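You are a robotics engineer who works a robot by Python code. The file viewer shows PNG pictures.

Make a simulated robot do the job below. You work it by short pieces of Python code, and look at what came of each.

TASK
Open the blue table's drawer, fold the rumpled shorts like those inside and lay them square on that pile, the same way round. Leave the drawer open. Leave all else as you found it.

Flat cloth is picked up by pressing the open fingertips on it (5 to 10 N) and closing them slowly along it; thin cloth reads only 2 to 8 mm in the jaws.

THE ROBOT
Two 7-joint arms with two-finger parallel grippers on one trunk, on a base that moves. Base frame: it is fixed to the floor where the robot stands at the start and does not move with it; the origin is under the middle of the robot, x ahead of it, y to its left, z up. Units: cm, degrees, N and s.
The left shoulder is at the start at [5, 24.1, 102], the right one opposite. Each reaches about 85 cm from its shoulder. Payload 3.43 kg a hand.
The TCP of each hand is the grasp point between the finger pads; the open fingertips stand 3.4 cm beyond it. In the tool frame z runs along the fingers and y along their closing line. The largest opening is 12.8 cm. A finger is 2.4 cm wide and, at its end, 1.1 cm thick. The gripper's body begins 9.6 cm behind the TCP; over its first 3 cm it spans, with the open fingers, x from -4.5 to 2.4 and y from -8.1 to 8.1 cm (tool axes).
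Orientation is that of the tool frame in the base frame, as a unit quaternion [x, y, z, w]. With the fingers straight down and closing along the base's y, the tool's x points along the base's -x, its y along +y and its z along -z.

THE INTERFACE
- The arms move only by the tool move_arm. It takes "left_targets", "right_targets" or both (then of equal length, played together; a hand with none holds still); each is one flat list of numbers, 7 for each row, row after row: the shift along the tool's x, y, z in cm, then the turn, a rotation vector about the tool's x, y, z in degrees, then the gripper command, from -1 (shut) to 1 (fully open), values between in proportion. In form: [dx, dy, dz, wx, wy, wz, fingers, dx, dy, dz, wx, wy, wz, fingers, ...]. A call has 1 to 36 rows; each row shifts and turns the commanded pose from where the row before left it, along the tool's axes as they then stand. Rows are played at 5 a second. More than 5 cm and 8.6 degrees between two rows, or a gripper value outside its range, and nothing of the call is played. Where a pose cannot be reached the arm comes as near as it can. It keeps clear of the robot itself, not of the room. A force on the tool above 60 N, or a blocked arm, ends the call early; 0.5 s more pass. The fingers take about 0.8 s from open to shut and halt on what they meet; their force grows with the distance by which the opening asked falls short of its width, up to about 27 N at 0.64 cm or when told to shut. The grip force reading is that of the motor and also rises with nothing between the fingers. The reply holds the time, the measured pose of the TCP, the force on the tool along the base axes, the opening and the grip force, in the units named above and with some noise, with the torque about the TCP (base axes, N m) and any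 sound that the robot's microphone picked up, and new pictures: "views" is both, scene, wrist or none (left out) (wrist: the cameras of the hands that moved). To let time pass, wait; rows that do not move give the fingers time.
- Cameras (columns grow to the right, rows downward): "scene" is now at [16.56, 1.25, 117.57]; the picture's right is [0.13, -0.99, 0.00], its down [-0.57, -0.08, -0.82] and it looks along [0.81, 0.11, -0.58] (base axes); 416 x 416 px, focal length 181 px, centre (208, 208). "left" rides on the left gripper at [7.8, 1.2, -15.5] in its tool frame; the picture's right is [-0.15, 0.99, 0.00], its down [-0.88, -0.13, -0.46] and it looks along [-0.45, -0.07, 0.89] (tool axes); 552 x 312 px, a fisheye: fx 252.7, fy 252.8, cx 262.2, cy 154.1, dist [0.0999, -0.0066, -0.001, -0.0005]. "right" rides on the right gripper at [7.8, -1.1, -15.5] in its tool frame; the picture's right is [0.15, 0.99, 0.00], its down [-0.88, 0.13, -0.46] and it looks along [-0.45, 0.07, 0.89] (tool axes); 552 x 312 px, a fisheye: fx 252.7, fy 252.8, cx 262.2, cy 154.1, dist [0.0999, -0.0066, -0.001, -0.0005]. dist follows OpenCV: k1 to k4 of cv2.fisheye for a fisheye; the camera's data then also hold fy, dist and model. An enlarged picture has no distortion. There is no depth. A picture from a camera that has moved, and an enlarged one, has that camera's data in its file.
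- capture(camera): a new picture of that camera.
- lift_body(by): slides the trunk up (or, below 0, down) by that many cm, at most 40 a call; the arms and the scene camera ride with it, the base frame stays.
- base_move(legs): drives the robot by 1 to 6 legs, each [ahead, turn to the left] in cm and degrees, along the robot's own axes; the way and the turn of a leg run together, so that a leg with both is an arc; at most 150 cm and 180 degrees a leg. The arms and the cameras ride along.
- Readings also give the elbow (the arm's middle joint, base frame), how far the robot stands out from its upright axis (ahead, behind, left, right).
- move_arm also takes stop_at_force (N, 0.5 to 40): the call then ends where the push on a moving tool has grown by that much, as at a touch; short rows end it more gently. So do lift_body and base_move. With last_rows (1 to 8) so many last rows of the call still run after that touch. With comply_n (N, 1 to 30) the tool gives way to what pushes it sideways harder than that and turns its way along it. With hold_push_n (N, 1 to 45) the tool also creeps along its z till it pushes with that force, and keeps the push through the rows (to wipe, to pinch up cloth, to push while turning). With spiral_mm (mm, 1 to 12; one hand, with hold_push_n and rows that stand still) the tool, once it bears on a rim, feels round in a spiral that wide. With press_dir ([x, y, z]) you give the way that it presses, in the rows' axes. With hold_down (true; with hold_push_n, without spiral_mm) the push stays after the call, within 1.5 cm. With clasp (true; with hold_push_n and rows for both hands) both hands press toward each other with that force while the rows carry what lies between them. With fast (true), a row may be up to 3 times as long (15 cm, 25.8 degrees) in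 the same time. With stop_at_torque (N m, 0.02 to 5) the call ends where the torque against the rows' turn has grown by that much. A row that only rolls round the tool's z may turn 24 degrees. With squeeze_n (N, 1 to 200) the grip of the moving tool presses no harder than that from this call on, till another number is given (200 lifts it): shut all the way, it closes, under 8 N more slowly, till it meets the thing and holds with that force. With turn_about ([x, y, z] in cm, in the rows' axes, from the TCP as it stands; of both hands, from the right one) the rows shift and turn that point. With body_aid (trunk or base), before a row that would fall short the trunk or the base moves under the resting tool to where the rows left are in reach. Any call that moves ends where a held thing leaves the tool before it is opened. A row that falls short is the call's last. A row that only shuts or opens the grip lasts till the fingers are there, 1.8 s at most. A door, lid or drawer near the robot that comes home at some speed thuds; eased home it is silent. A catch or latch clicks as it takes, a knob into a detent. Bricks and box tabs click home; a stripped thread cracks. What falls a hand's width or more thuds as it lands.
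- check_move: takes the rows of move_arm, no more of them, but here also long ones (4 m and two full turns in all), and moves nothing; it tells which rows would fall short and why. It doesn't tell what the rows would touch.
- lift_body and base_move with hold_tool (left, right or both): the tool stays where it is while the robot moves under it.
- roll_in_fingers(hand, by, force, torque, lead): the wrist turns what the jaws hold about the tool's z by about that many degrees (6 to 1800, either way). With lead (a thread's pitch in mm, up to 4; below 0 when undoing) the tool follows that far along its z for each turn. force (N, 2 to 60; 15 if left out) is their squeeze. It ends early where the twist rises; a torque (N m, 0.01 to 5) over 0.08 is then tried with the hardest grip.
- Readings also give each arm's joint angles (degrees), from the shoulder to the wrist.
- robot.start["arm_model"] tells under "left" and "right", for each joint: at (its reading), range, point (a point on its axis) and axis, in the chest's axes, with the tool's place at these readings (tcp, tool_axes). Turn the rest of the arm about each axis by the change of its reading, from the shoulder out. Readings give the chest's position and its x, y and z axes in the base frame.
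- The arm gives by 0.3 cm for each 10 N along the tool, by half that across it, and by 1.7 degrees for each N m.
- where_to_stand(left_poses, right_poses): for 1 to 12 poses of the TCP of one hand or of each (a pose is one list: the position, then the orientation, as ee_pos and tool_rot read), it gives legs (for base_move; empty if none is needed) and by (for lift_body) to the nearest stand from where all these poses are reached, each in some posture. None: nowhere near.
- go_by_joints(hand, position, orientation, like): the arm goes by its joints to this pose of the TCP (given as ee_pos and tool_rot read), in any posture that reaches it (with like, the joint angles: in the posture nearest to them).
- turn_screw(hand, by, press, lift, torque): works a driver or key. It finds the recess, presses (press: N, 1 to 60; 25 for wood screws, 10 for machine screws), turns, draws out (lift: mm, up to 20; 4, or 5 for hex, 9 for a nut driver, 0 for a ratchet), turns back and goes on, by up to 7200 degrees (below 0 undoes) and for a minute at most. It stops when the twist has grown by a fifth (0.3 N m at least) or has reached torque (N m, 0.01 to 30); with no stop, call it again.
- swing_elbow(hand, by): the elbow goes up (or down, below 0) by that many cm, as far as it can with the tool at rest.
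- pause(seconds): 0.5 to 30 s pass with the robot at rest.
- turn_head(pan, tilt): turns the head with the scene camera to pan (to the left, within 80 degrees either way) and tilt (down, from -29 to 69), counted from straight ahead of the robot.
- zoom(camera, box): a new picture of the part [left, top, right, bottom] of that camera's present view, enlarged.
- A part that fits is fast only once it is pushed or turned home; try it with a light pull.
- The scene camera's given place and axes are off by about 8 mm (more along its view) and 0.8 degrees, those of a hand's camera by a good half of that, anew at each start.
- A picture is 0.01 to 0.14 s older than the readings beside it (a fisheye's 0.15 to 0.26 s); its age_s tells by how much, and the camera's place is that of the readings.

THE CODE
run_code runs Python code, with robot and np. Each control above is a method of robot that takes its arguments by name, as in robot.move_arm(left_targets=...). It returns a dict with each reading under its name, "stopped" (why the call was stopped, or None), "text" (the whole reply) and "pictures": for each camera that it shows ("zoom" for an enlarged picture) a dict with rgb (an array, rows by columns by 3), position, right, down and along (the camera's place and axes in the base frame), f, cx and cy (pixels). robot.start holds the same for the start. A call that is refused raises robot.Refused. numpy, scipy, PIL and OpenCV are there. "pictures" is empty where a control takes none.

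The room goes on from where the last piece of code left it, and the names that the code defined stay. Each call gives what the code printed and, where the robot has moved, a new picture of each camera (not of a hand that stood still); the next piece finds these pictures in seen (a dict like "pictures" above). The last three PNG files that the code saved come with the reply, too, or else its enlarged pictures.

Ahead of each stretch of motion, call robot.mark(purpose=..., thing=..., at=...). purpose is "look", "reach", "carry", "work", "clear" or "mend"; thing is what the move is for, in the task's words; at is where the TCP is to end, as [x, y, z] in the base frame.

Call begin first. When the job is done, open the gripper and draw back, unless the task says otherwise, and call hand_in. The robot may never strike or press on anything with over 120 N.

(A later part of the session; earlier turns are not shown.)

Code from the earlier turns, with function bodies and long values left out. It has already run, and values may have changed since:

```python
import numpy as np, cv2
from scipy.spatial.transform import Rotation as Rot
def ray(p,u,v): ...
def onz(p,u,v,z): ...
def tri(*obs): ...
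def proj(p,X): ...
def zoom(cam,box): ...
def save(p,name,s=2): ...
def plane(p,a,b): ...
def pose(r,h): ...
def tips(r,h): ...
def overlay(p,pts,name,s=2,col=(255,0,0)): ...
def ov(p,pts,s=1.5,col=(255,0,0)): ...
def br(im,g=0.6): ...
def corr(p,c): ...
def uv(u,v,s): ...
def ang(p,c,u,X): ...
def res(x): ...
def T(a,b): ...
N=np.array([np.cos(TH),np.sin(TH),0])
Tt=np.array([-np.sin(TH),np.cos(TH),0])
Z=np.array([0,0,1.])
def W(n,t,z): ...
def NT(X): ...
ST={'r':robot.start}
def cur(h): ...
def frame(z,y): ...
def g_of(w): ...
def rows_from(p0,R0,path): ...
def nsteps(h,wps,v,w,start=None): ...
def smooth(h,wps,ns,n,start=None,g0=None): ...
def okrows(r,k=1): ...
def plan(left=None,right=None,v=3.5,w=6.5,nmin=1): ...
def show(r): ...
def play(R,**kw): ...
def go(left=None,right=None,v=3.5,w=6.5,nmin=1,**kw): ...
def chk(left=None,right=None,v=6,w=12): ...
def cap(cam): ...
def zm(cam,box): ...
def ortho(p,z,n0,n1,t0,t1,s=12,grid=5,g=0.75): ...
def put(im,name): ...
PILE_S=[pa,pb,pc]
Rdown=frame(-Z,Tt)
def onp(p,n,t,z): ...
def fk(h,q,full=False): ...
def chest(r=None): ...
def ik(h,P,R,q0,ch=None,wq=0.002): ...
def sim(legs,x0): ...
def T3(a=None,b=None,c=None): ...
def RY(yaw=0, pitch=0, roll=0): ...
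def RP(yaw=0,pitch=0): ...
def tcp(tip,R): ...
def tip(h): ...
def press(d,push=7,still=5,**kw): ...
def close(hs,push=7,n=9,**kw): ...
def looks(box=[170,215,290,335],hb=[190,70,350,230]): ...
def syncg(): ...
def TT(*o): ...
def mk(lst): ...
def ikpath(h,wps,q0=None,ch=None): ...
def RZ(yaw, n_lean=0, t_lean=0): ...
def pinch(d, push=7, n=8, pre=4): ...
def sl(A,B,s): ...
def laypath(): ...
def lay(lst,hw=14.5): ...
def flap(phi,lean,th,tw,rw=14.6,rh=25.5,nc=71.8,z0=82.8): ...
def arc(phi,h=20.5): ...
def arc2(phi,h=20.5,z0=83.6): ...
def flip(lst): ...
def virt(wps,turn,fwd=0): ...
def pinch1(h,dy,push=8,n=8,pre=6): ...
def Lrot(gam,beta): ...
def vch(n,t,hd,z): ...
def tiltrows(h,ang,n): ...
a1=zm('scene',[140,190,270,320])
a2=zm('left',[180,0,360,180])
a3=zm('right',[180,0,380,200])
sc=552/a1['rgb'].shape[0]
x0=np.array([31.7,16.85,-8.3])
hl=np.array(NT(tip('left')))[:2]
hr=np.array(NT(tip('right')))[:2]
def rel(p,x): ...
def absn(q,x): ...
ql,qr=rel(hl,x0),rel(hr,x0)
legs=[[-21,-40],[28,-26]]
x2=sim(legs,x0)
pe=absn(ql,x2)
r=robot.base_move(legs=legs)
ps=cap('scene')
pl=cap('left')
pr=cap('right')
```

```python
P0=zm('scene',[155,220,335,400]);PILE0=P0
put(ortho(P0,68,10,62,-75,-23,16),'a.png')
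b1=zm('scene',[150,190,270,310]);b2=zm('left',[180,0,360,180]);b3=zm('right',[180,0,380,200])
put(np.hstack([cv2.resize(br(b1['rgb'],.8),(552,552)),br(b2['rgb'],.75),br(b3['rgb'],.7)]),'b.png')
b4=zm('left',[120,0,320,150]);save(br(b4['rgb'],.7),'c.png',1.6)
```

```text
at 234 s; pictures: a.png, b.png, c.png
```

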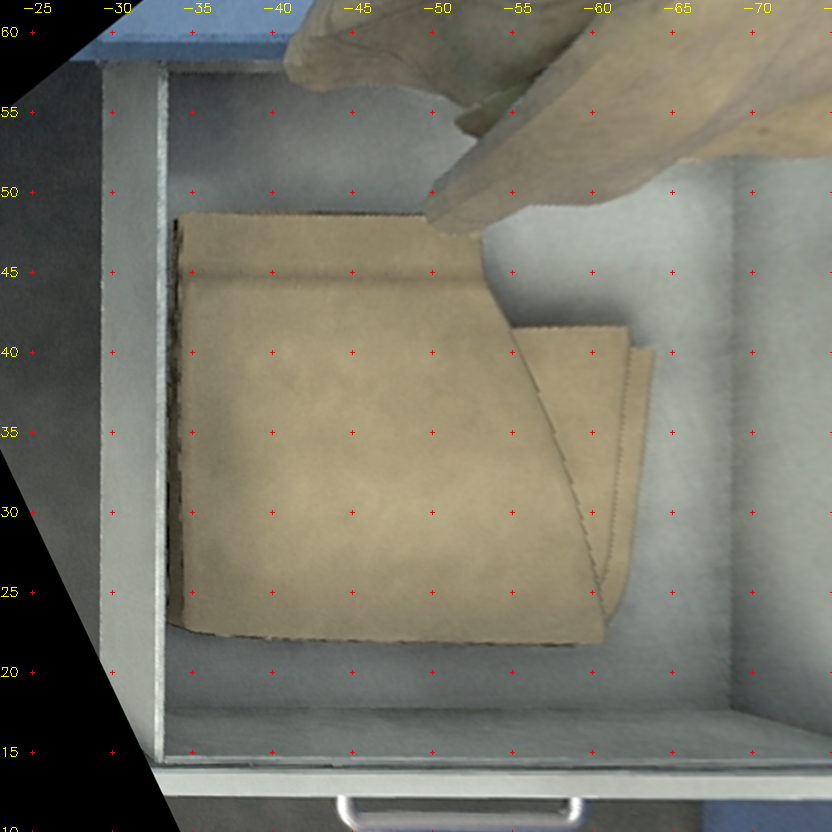

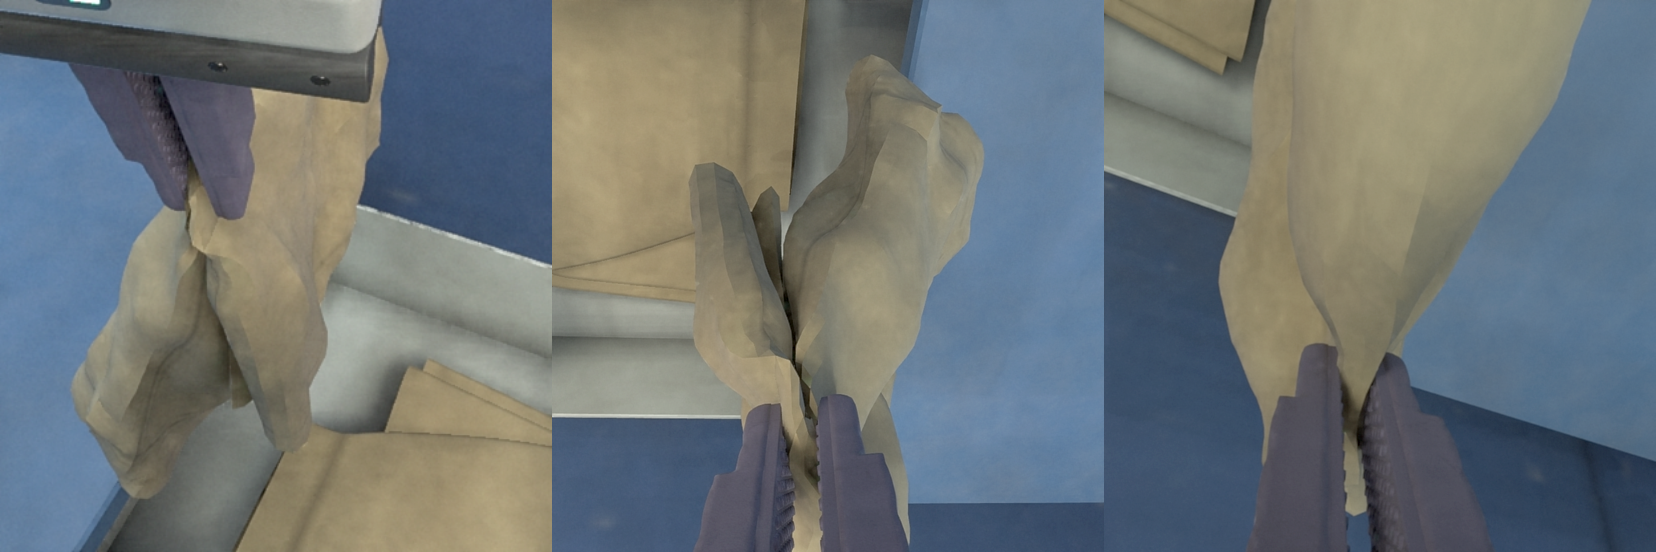

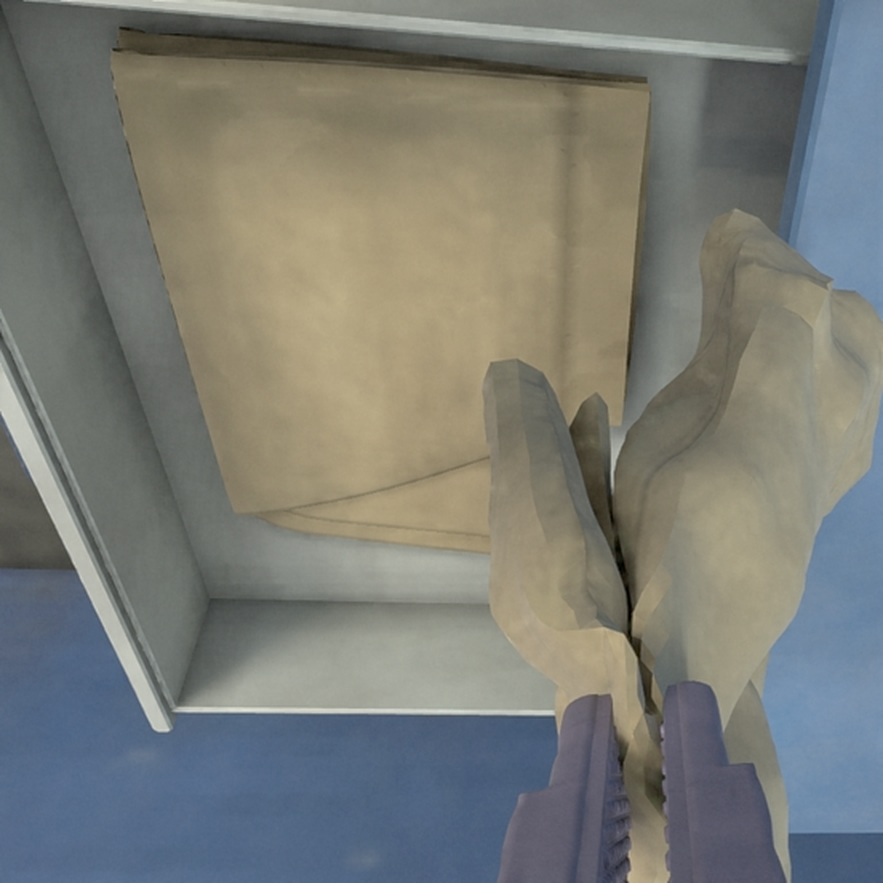

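```python
q1=zm('scene',[290,235,340,285]);q2=zm('left',[115,105,175,165])
put(np.hstack([cv2.resize(br(q1['rgb'],.8),(552,552)),br(q2['rgb'],.75)]),'c.png')
SEP=18.8
def pair(n,t,z,yaw,nl,pL,pR,g=-1):
    d=SEP*np.array([np.cos(np.radians(yaw)),np.sin(np.radians(yaw)),0])
    a=np.array([n,t,z],float)
    f=lambda p:Rot.from_rotvec(Z*np.radians(yaw))*Rot.from_rotvec(N*np.radians(nl))*Rot.from_rotvec(-Tt*np.radians(p))*Rdown
    return (tuple(a),f(pL),g),(tuple(a+d),f(pR),g)
PW=[pair(44.6,-36.6,103,-89,1,23,22),pair(45.0,-37,95,-92,7,21,19),pair(45.3,-37,87.5,-92.5,14,19,16)]
Lw=mk([p[0] for p in PW]);Rw=mk([p[1] for p in PW])
print(NT(Lw[-1][1].apply([0,0,1.])),NT(Lw[-1][1].apply([0,1.,0])))
ikpath('left',Lw);ikpath('right',Rw)
r=chk(left=Lw,right=Rw,v=3)
if 'every row' in r['text']:
    robot.mark(purpose='carry',thing='folded shorts',at=[float(a) for a in Lw[-1][0]])
    go(left=Lw,right=Rw,v=2.0,w=4)
    print(NT(tip('left')),NT(tip('right')))
    b1=zm('scene',[150,230,320,400]);b2=zm('left',[140,0,400,220]);b3=zm('right',[140,0,400,220])
    save(br(b1['rgb'],.8),'a.png',2.2);put(np.hstack([br(b2['rgb'],.75),br(b3['rgb'],.7)]),'b.png')
```

```text
[ 0.21 -0.34 -0.92] [ 0.97 -0.04  0.24]
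left [ 45. -35. 106.] [103.  31. -83. 122.  84. -91.  75.] err 0.00 elb [ 72. -17. 124.] wr [ 44. -26. 128.]
left [ 45. -36.  98.] [ 97.  27. -93. 122.  73. -89.  75.] err 0.00 elb [ 71. -19. 121.] wr [ 42. -27. 120.]
left [ 45. -36.  91.] [  91.   21. -102.  117.   64.  -89.   78.] err 0.00 elb [ 68. -21. 118.] wr [ 40. -28. 112.]
right [ 45. -54. 106.] [ 113.   -2. -110.   61.   99.  -78.   76.] err 0.00 elb [ 16. -35. 130.] wr [ 44. -45. 128.]
right [ 44. -55.  98.] [ 107.    3. -113.   68.   96.  -67.   84.] err 0.00 elb [ 14. -38. 126.] wr [ 42. -47. 120.]
right [ 44. -55.  91.] [  99.    8. -115.   71.   91.  -55.   87.] err 0.00 elb [ 11. -39. 122.] wr [ 39. -48. 113.]
10 every row is in reach
t 240.4 stopped None
  left [ 44.52 -35.91  90.57] F [-0.55 -1.51  1.2 ] open 0.9 gf 21.7 q [90.1, 20.7, -101.4, 117.1, 63.4, -89.3, 77.9] elb [ 68.33 -21.06 117.7 ]
  right [ 43.82 -54.79  90.65] F [0.47 2.01 0.8 ] open 0.85 gf 19.5 q [98.7, 7.3, -114.7, 70.9, 90.7, -55.2, 87.3] elb [ 11.51 -38.86 121.9 ]
   left joints allow a turn about the tool's z of: [260.0, -110.0] | right joints allow a turn about the tool's z of: [80.0, -250.0]
[ 45.24 -37.06  87.45] [ 44.56 -55.77  87.48]
at 241 s; pictures: scene, right, left, c.png, a.png, b.png
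```

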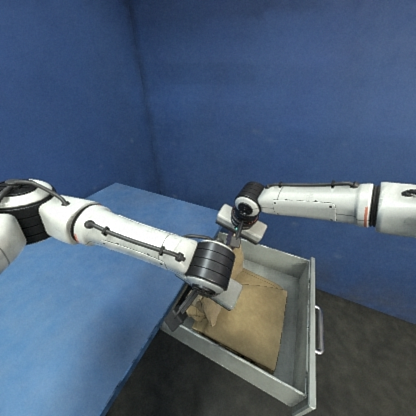

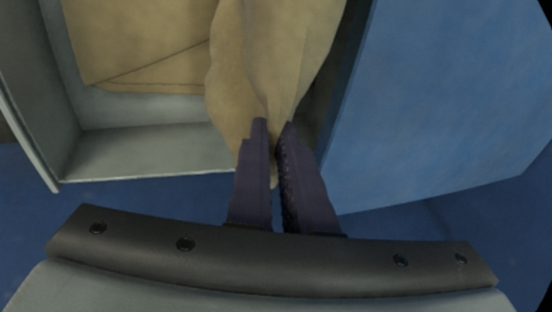

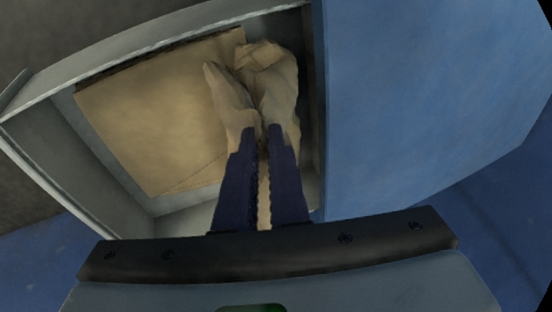

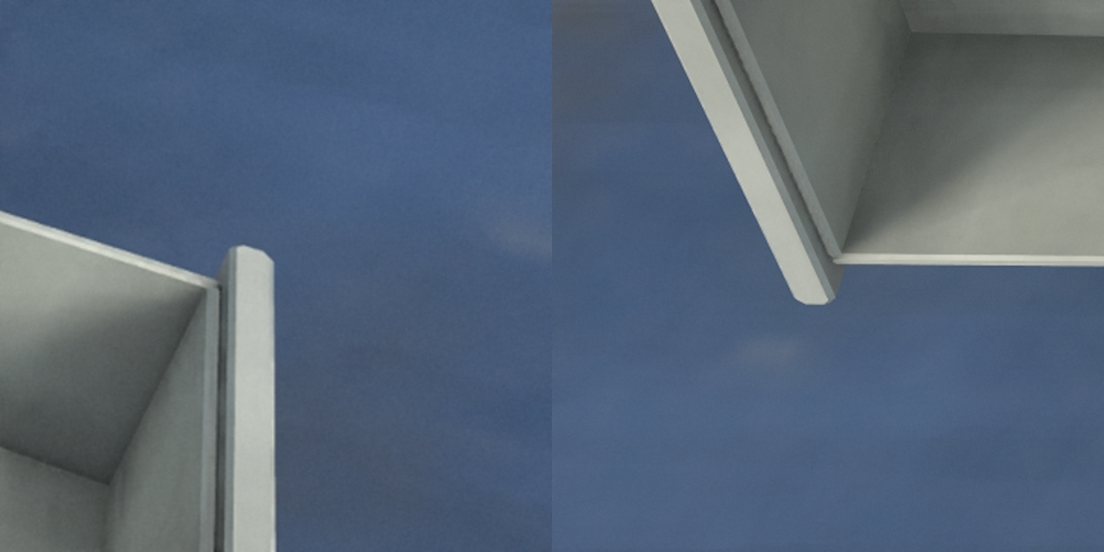

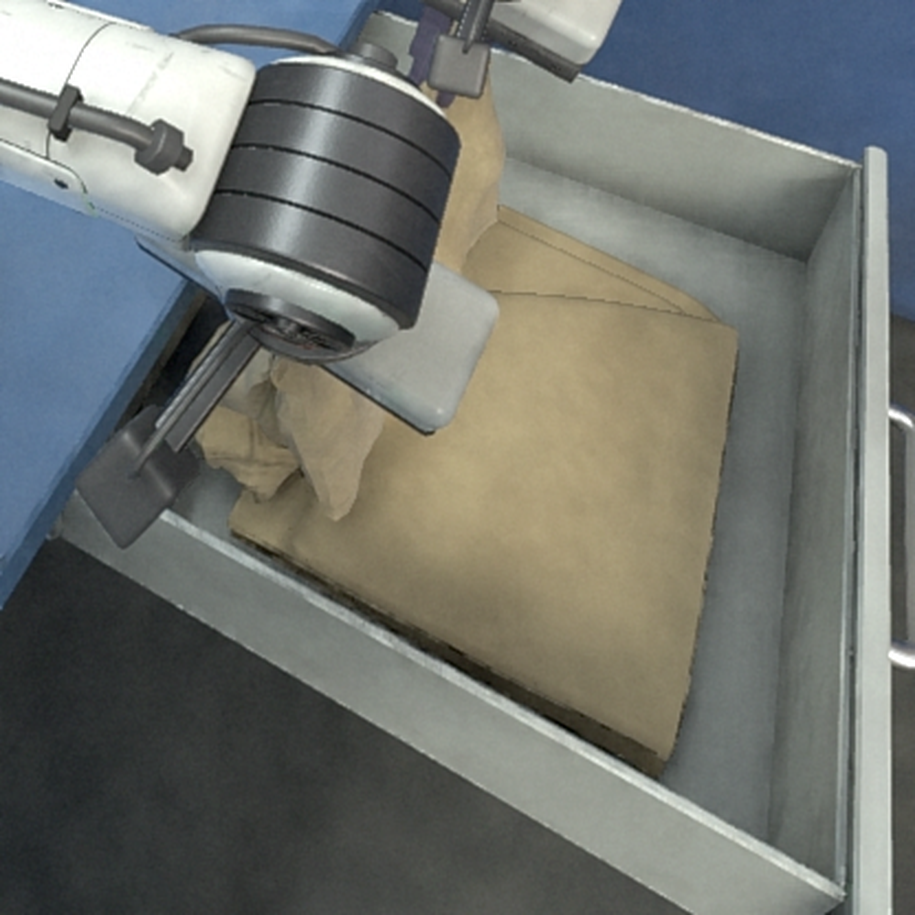

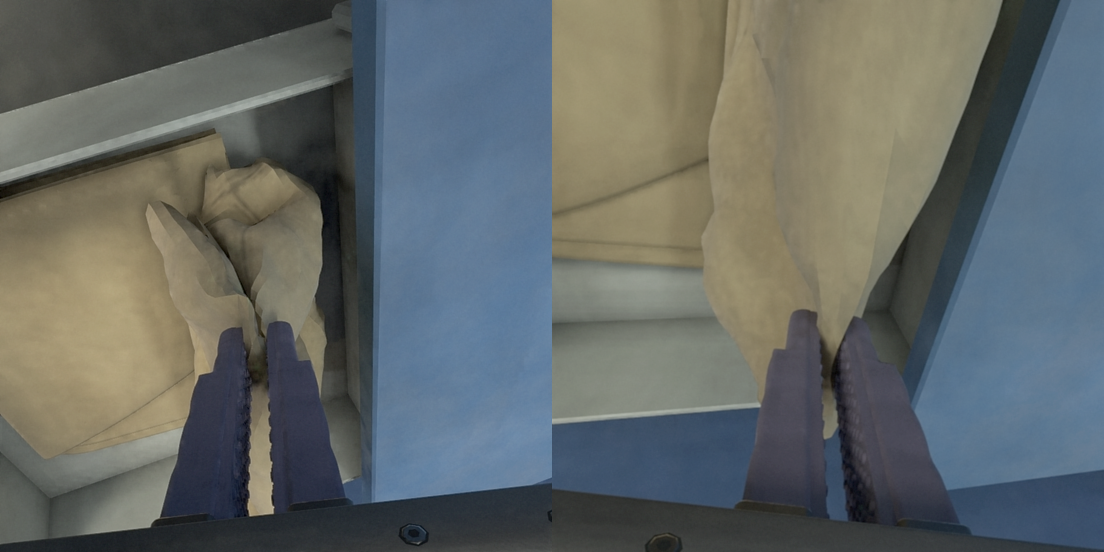

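```python
c1=zm('scene',[175,285,235,345]);c2=zm('left',[195,20,315,140])
put(np.hstack([cv2.resize(br(c1['rgb'],.75),(828,828),interpolation=cv2.INTER_CUBIC),cv2.resize(br(c2['rgb'],.6),(828,828),interpolation=cv2.INTER_CUBIC)]),'a.png')
print('panel top',TT((q1,244,247,552/416),(q2,824-552,303,1)),TT((q1,214,286,552/416),(q2,838-552,259,1)))
put(np.hstack([ortho(b1,68,30,62,-62,-28,18),ortho(b2,68,30,62,-62,-28,18,g=.6)]),'b.png')
```

```text
panel top (array([ 15.83, -73.28,  77.17]), [0.06, 0.06]) (array([ 16.55, -71.83,  76.33]), [0.08, 0.08])
at 241 s; pictures: a.png, b.png
```

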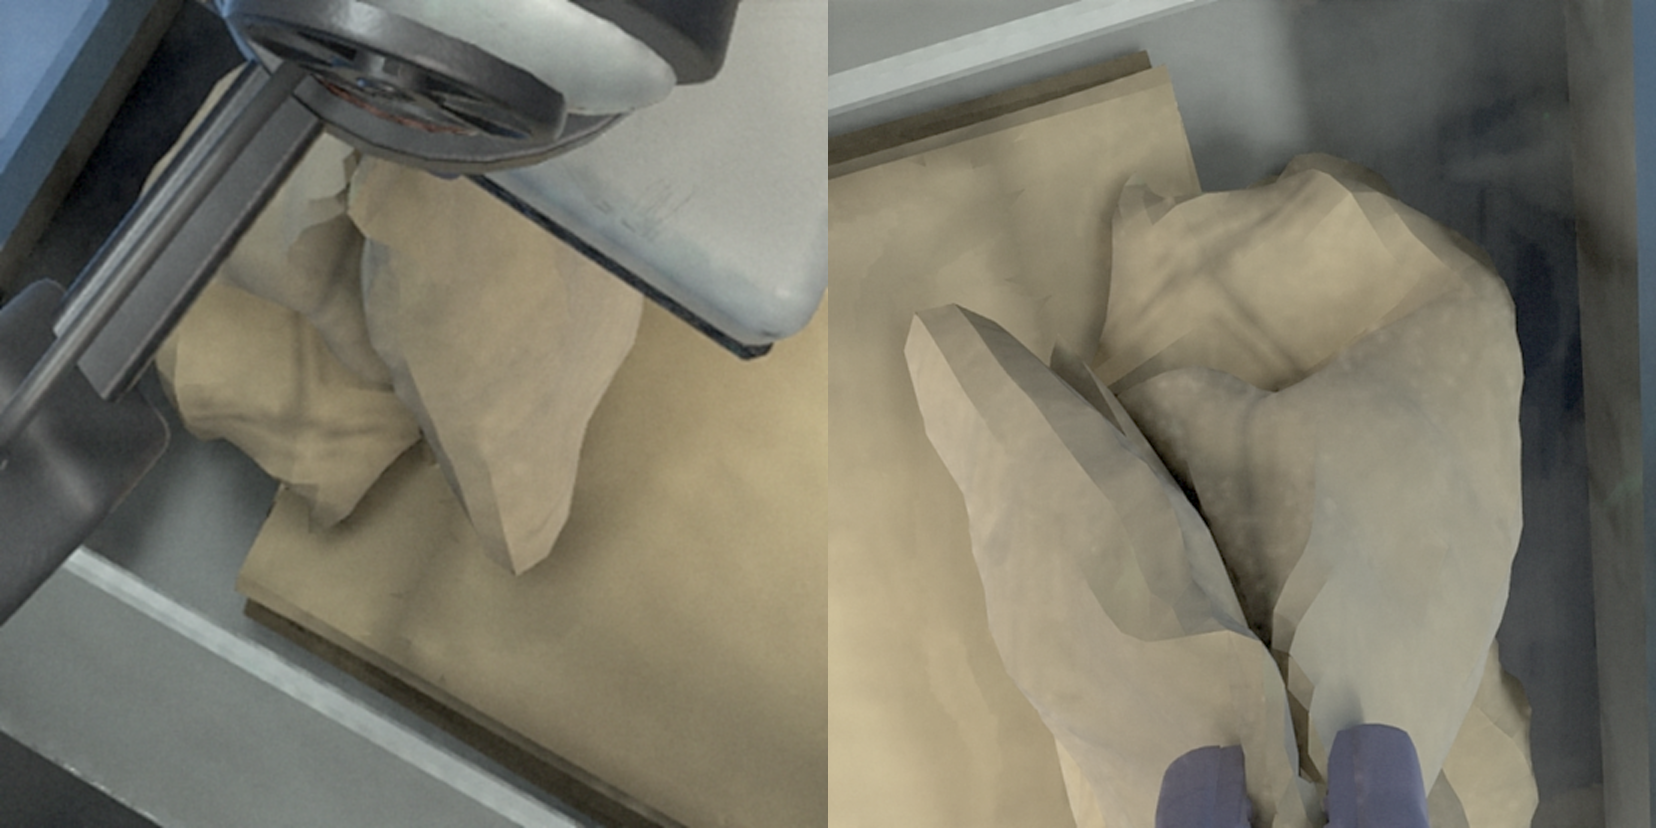

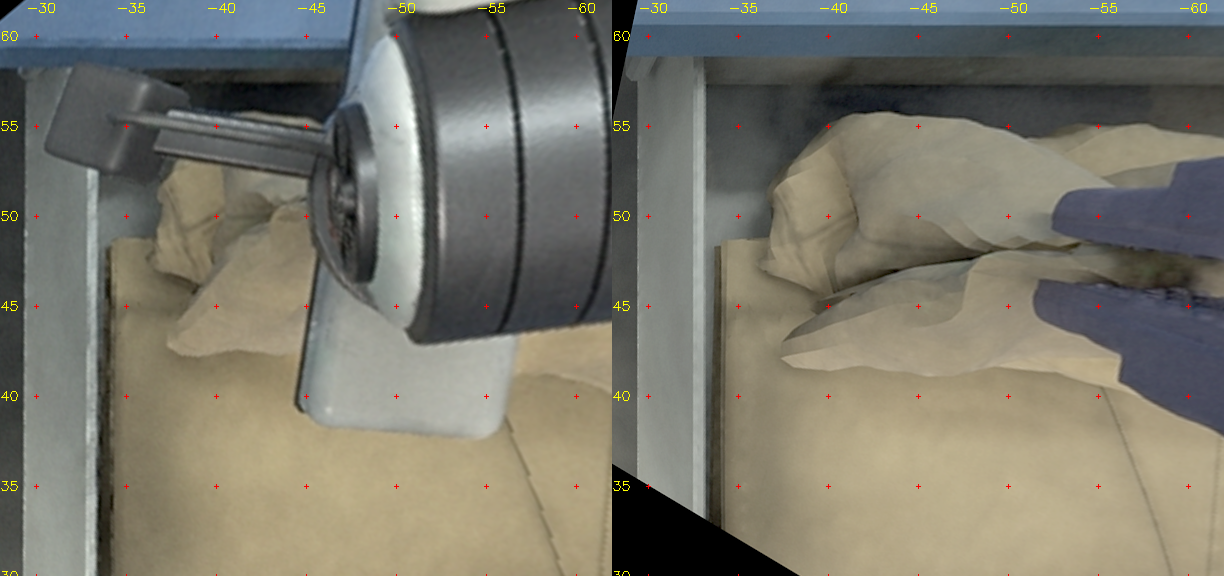

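```python
s1=828/416;s2=828/552
print('hem',TT((c1,517,572,s1),(c2,925-828,310,s2)))
print('band corner',TT((c1,325,528,s1),(c2,1130-828,183,s2)))
print('band seam x',TT((c1,302,420,s1),(c2,1208-828,262,s2)))
print('pile corner',TT((c1,238,592,s1),(c2,1168-828,70,s2)),'lower',TT((c1,245,612,s1),(c2,1146-828,52,s2)))
print('bulge',TT((c1,190,430,s1),(c2,1305-828,155,s2)))
print(NT(c2['position']),NT(c1['position']))
for u,v in((385,100),(378,400)): print('table edge',NT(onz(b2,u,v,81.95)))
```

```text
hem (array([ 42.44, -36.5 ,  70.17]), [0.03, 0.03])
band corner (array([ 47.51, -36.48,  67.17]), [0.06, 0.06])
band seam x (array([ 48.24, -36.94,  71.05]), [0.07, 0.07])
pile corner (array([ 49.03, -34.8 ,  66.03]), [0.02, 0.02]) lower (array([ 48.62, -34.35,  66.21]), [0.06, 0.06])
bulge (array([ 51.15, -36.43,  68.71]), [0.1, 0.1])
[ 43.31 -22.86 102.74] [ 33.02 -12.69 134.07]
table edge [ 54.17 -30.28  81.95]
table edge [ 54.18 -51.65  81.95]
at 241 s; pictures: none, as the robot has not moved
```

```python
c3=zm('right',[55,55,125,125]);c4=zm('left',[120,165,190,235]);c5=zm('scene',[270,270,310,310])
put(np.hstack([cv2.resize(br(c5['rgb'],.75),(552,552)),br(c4['rgb'],.7),br(c3['rgb'],.7)]),'c.png')
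PW=[pair(46.2,-36.8,92,-92.5,11,20,18),pair(48.2,-36.6,93.2,-92,7,20,18),pair(49,-36.5,90,-92,6,20,18)]
Lw=mk([p[0] for p in PW]);Rw=mk([p[1] for p in PW])
r=chk(left=Lw,right=Rw,v=2)
if 'every row' in r['text']:
    robot.mark(purpose='mend',thing='folded shorts',at=[float(a) for a in Lw[-1][0]])
    go(left=Lw,right=Rw,v=1.2,w=3)
    print(NT(tip('left')),NT(tip('right')))
    b1=zm('scene',[165,250,265,350]);b2=zm('left',[180,10,340,170]);b3=zm('right',[140,0,400,220])
    save(br(b1['rgb'],.75),'a.png',2);put(np.hstack([br(b2['rgb'],.6),br(b3['rgb'],.7)]),'b.png')
```

```text
7 every row is in reach
t 243.4 stopped None
  left [ 48.76 -35.26  93.14] F [ 0.44 -0.68  0.8 ] open 0.9 gf 20.8 q [91.2, 35.4, -97.2, 123.6, 66.1, -83.3, 70.7] elb [ 74.24 -15.89 118.4 ]
  right [ 48.04 -54.13  93.18] F [ 0.18  0.13 -1.2 ] open 0.85 gf 19.3 q [99.3, -6.2, -113.8, 55.3, 94.9, -65.9, 81.7] elb [ 18.38 -36.43 122.2 ]
   left joints allow a turn about the tool's z of: [250.0, -120.0] | right joints allow a turn about the tool's z of: [90.0, -250.0]
[ 49.07 -36.44  89.97] [ 48.36 -55.19  89.97]
at 244 s; pictures: scene, right, left, c.png, a.png, b.png
```

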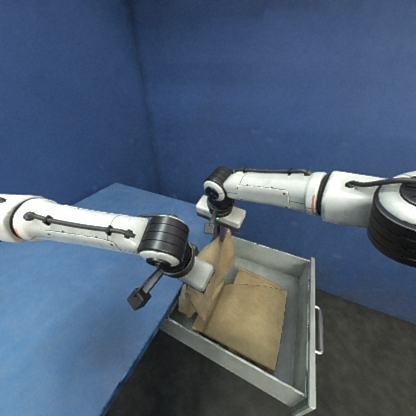

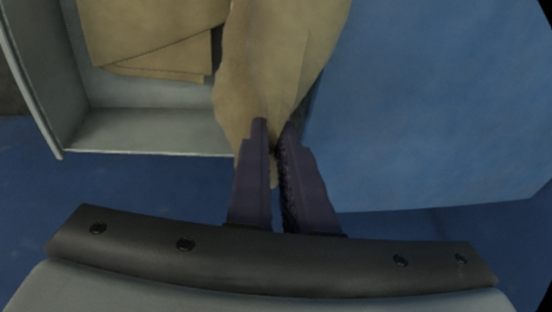

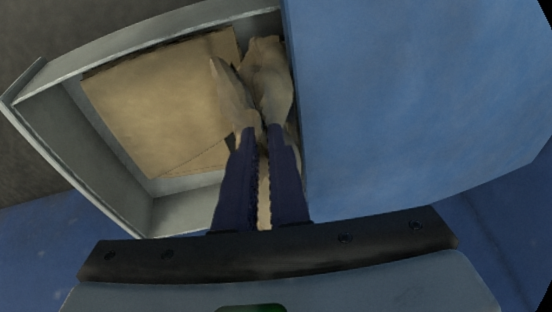

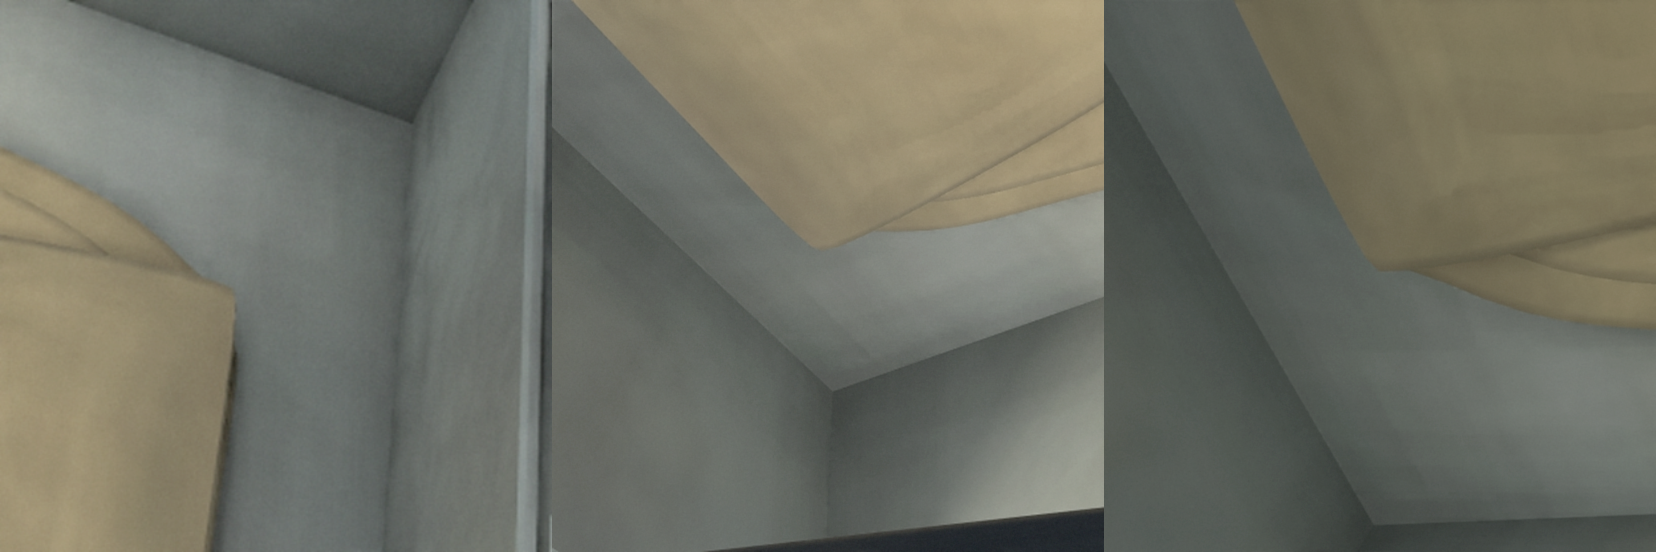

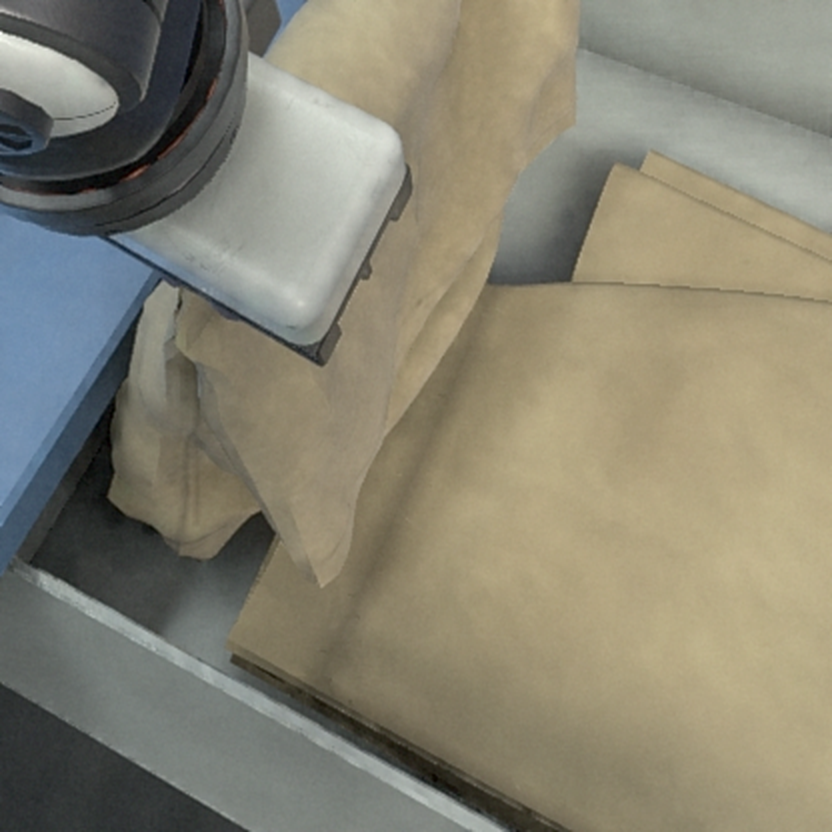

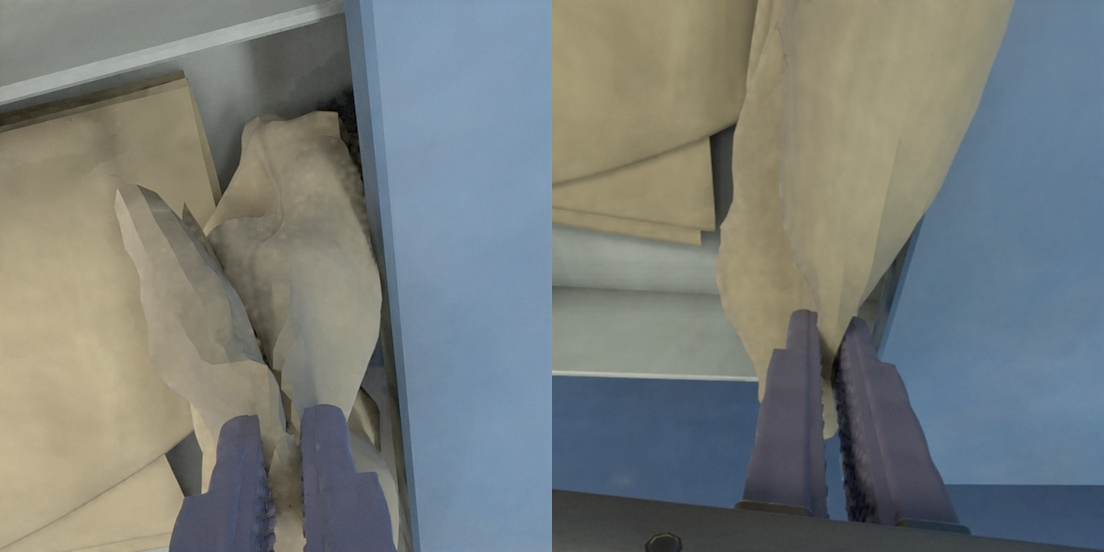

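```python
print('pile corner',TT((c5,235,290,552/416),(c4,822-552,248,1),(c3,1378-1104,270,1)))
print('floor corner',TT((c5,414,123,552/416),(c4,833-552,390,1),(c3,1375-1104,524,1)))
c1=zm('scene',[172,290,217,335]);c2=zm('left',[215,20,295,100])
put(np.hstack([cv2.resize(br(c1['rgb'],.7),(828,828),interpolation=cv2.INTER_CUBIC),cv2.resize(br(c2['rgb'],.5),(828,828),interpolation=cv2.INTER_CUBIC)]),'a.png')
put(np.hstack([ortho(b1,68,36,60,-62,-28,18),ortho(b2,68,36,60,-62,-28,18,g=.6)]),'b.png')
print('hem',TT((b1,323,586,2),(b2,122,187,1)),'band',TT((b1,110,497,2),(b2,337,112,1)),TT((b1,205,558,2),(b2,258,116,1)))
print('hem far',TT((b1,576,124,2),(b3,722-552,235,1)))
```

```text
pile corner (array([ 21.83, -61.  ,  67.76]), [0.05, 0.05, 0.04])
floor corner (array([ 17.  , -70.79,  65.39]), [0.05, 0.05, 0.06])
hem (array([ 45.11, -35.76,  73.31]), [0.02, 0.02]) band (array([ 54.39, -35.45,  72.29]), [0.03, 0.03]) (array([ 51.59, -37.34,  65.89]), [0.1, 0.1])
hem far (array([ 42.91, -59.1 ,  74.29]), [0.22, 0.22])
at 244 s; pictures: a.png, b.png
```

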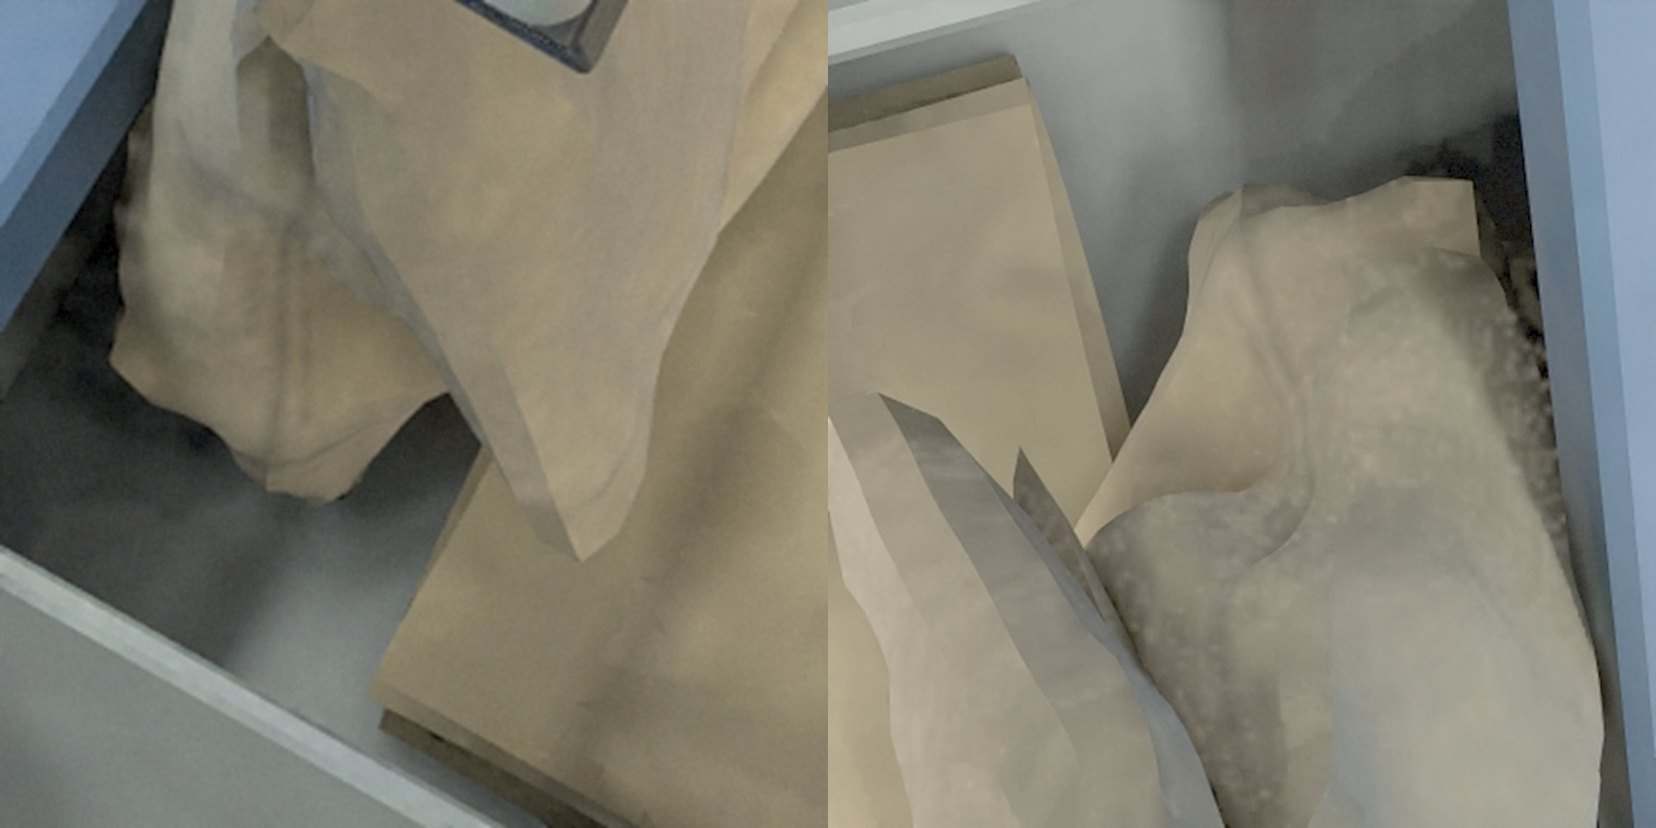

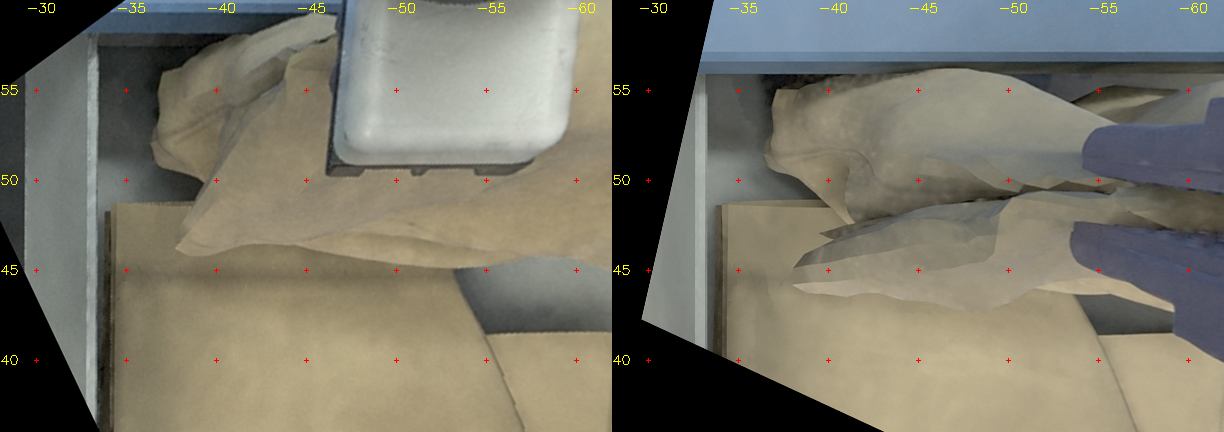

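```python
s1=828/416;s2=828/552
im=cv2.resize(br(c2['rgb'],.5),(828,828),interpolation=cv2.INTER_CUBIC)
for (u,v),col in(((450,392),(255,0,0)),((330,500),(0,255,0)),((268,488),(0,0,255)),((112,365),(255,255,0))):
    for z in np.arange(65,74,1.):
        X=onz(c1,*uv(u,v,s1),z);p=proj(c2,X[None])[0]*s2
        cv2.circle(im,(int(p[0]),int(p[1])),2,col,-1)
        if z%2==1: cv2.putText(im,'%d'%z,(int(p[0])+5,int(p[1])+3),0,0.35,col,1)
    print((u,v),NT(onz(c1,*uv(u,v,s1),67)),NT(onz(c1,*uv(u,v,s1),70)))
put(im,'a.png')
d1=zm('right',[195,0,275,80]);save(br(d1['rgb'],.6),'b.png',1.4)
```

```text
(450, 392) [ 50.05 -39.74  67.  ] [ 49.29 -38.53  70.  ]
(330, 500) [ 51.17 -37.04  67.  ] [ 50.36 -35.95  70.  ]
(268, 488) [ 52.33 -36.73  67.  ] [ 51.47 -35.65  70.  ]
(112, 365) [ 56.23 -37.37  67.  ] [ 55.19 -36.27  70.  ]
at 244 s; pictures: a.png, b.png
```

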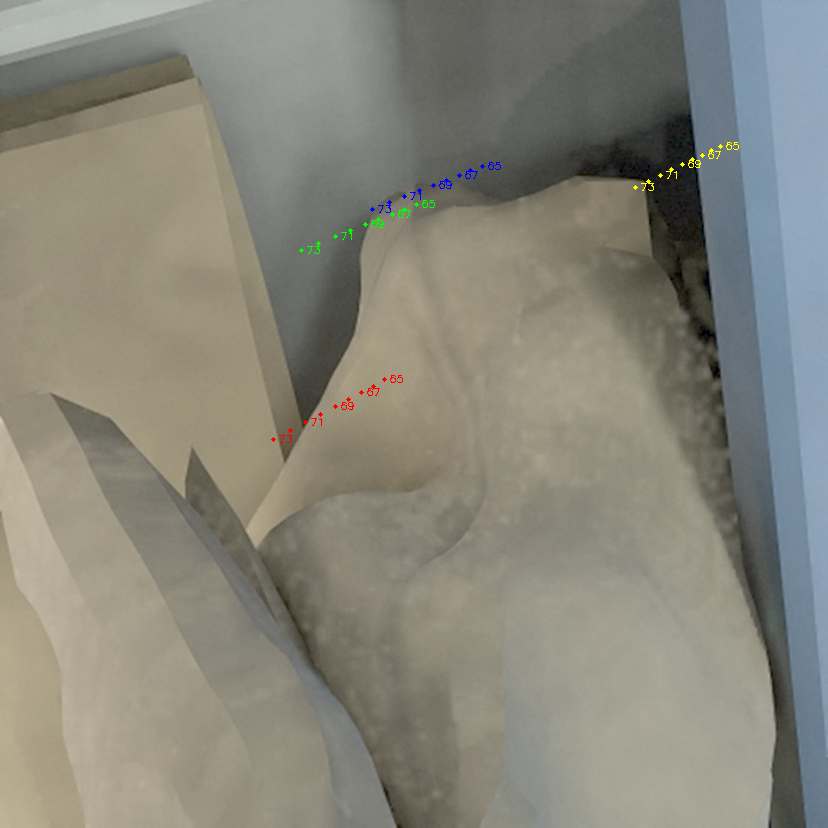

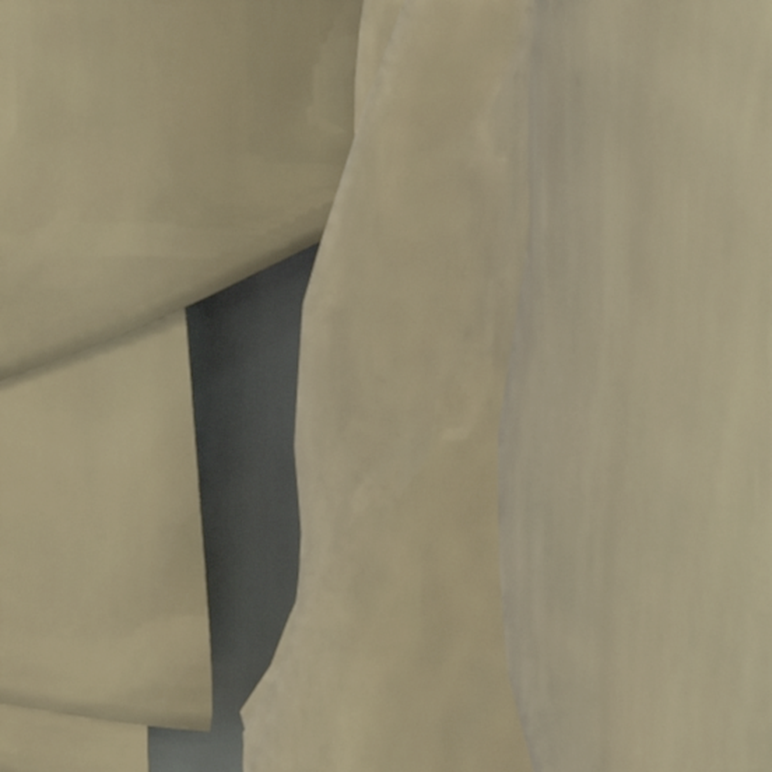

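```python
PW=[pair(48.6,-36.4,87.3,-91,8,19,16),pair(45.0,-36.4,86.2,-90,13,19,15),pair(40.5,-36.4,83.6,-89.5,18,18,14)]
Lw=mk([p[0] for p in PW]);Rw=mk([p[1] for p in PW])
r=chk(left=Lw,right=Rw,v=2)
if 'every row' in r['text']:
    robot.mark(purpose='carry',thing='folded shorts',at=[float(a) for a in Lw[-1][0]])
    go(left=Lw,right=Rw,v=1.2,w=3)
    print(NT(tip('left')),NT(tip('right')))
    b1=zm('scene',[165,240,295,370]);b2=zm('left',[170,0,380,190]);b3=zm('right',[140,0,400,220])
    save(br(b1['rgb'],.75),'a.png',2);put(np.hstack([br(b2['rgb'],.6),br(b3['rgb'],.7)]),'b.png')
    put(np.hstack([ortho(b1,68,26,60,-66,-28,15),ortho(b2,68,26,60,-66,-28,15,g=.6)]),'c.png')
```

```text
8 every row is in reach
t 246.6 stopped None
  left [ 39.44 -35.42  86.78] F [-0.48 -3.13  2.3 ] open 0.9 gf 21.3 q [84.5, 7.2, -103.6, 107.7, 61.4, -94.1, 84.8] elb [ 61.68 -24.16 114.7 ]
  right [ 39.63 -54.42  86.81] F [0.82 1.6  0.4 ] open 0.85 gf 18.9 q [95.0, 17.3, -115.9, 79.0, 88.3, -47.0, 83.4] elb [  6.18 -39.83 120.  ]
   left joints allow a turn about the tool's z of: [260.0, -100.0] | right joints allow a turn about the tool's z of: [90.0, -250.0]
[ 40.42 -36.45  83.69] [ 40.65 -55.22  83.67]
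at 247 s; pictures: scene, right, left, a.png, b.png, c.png
```

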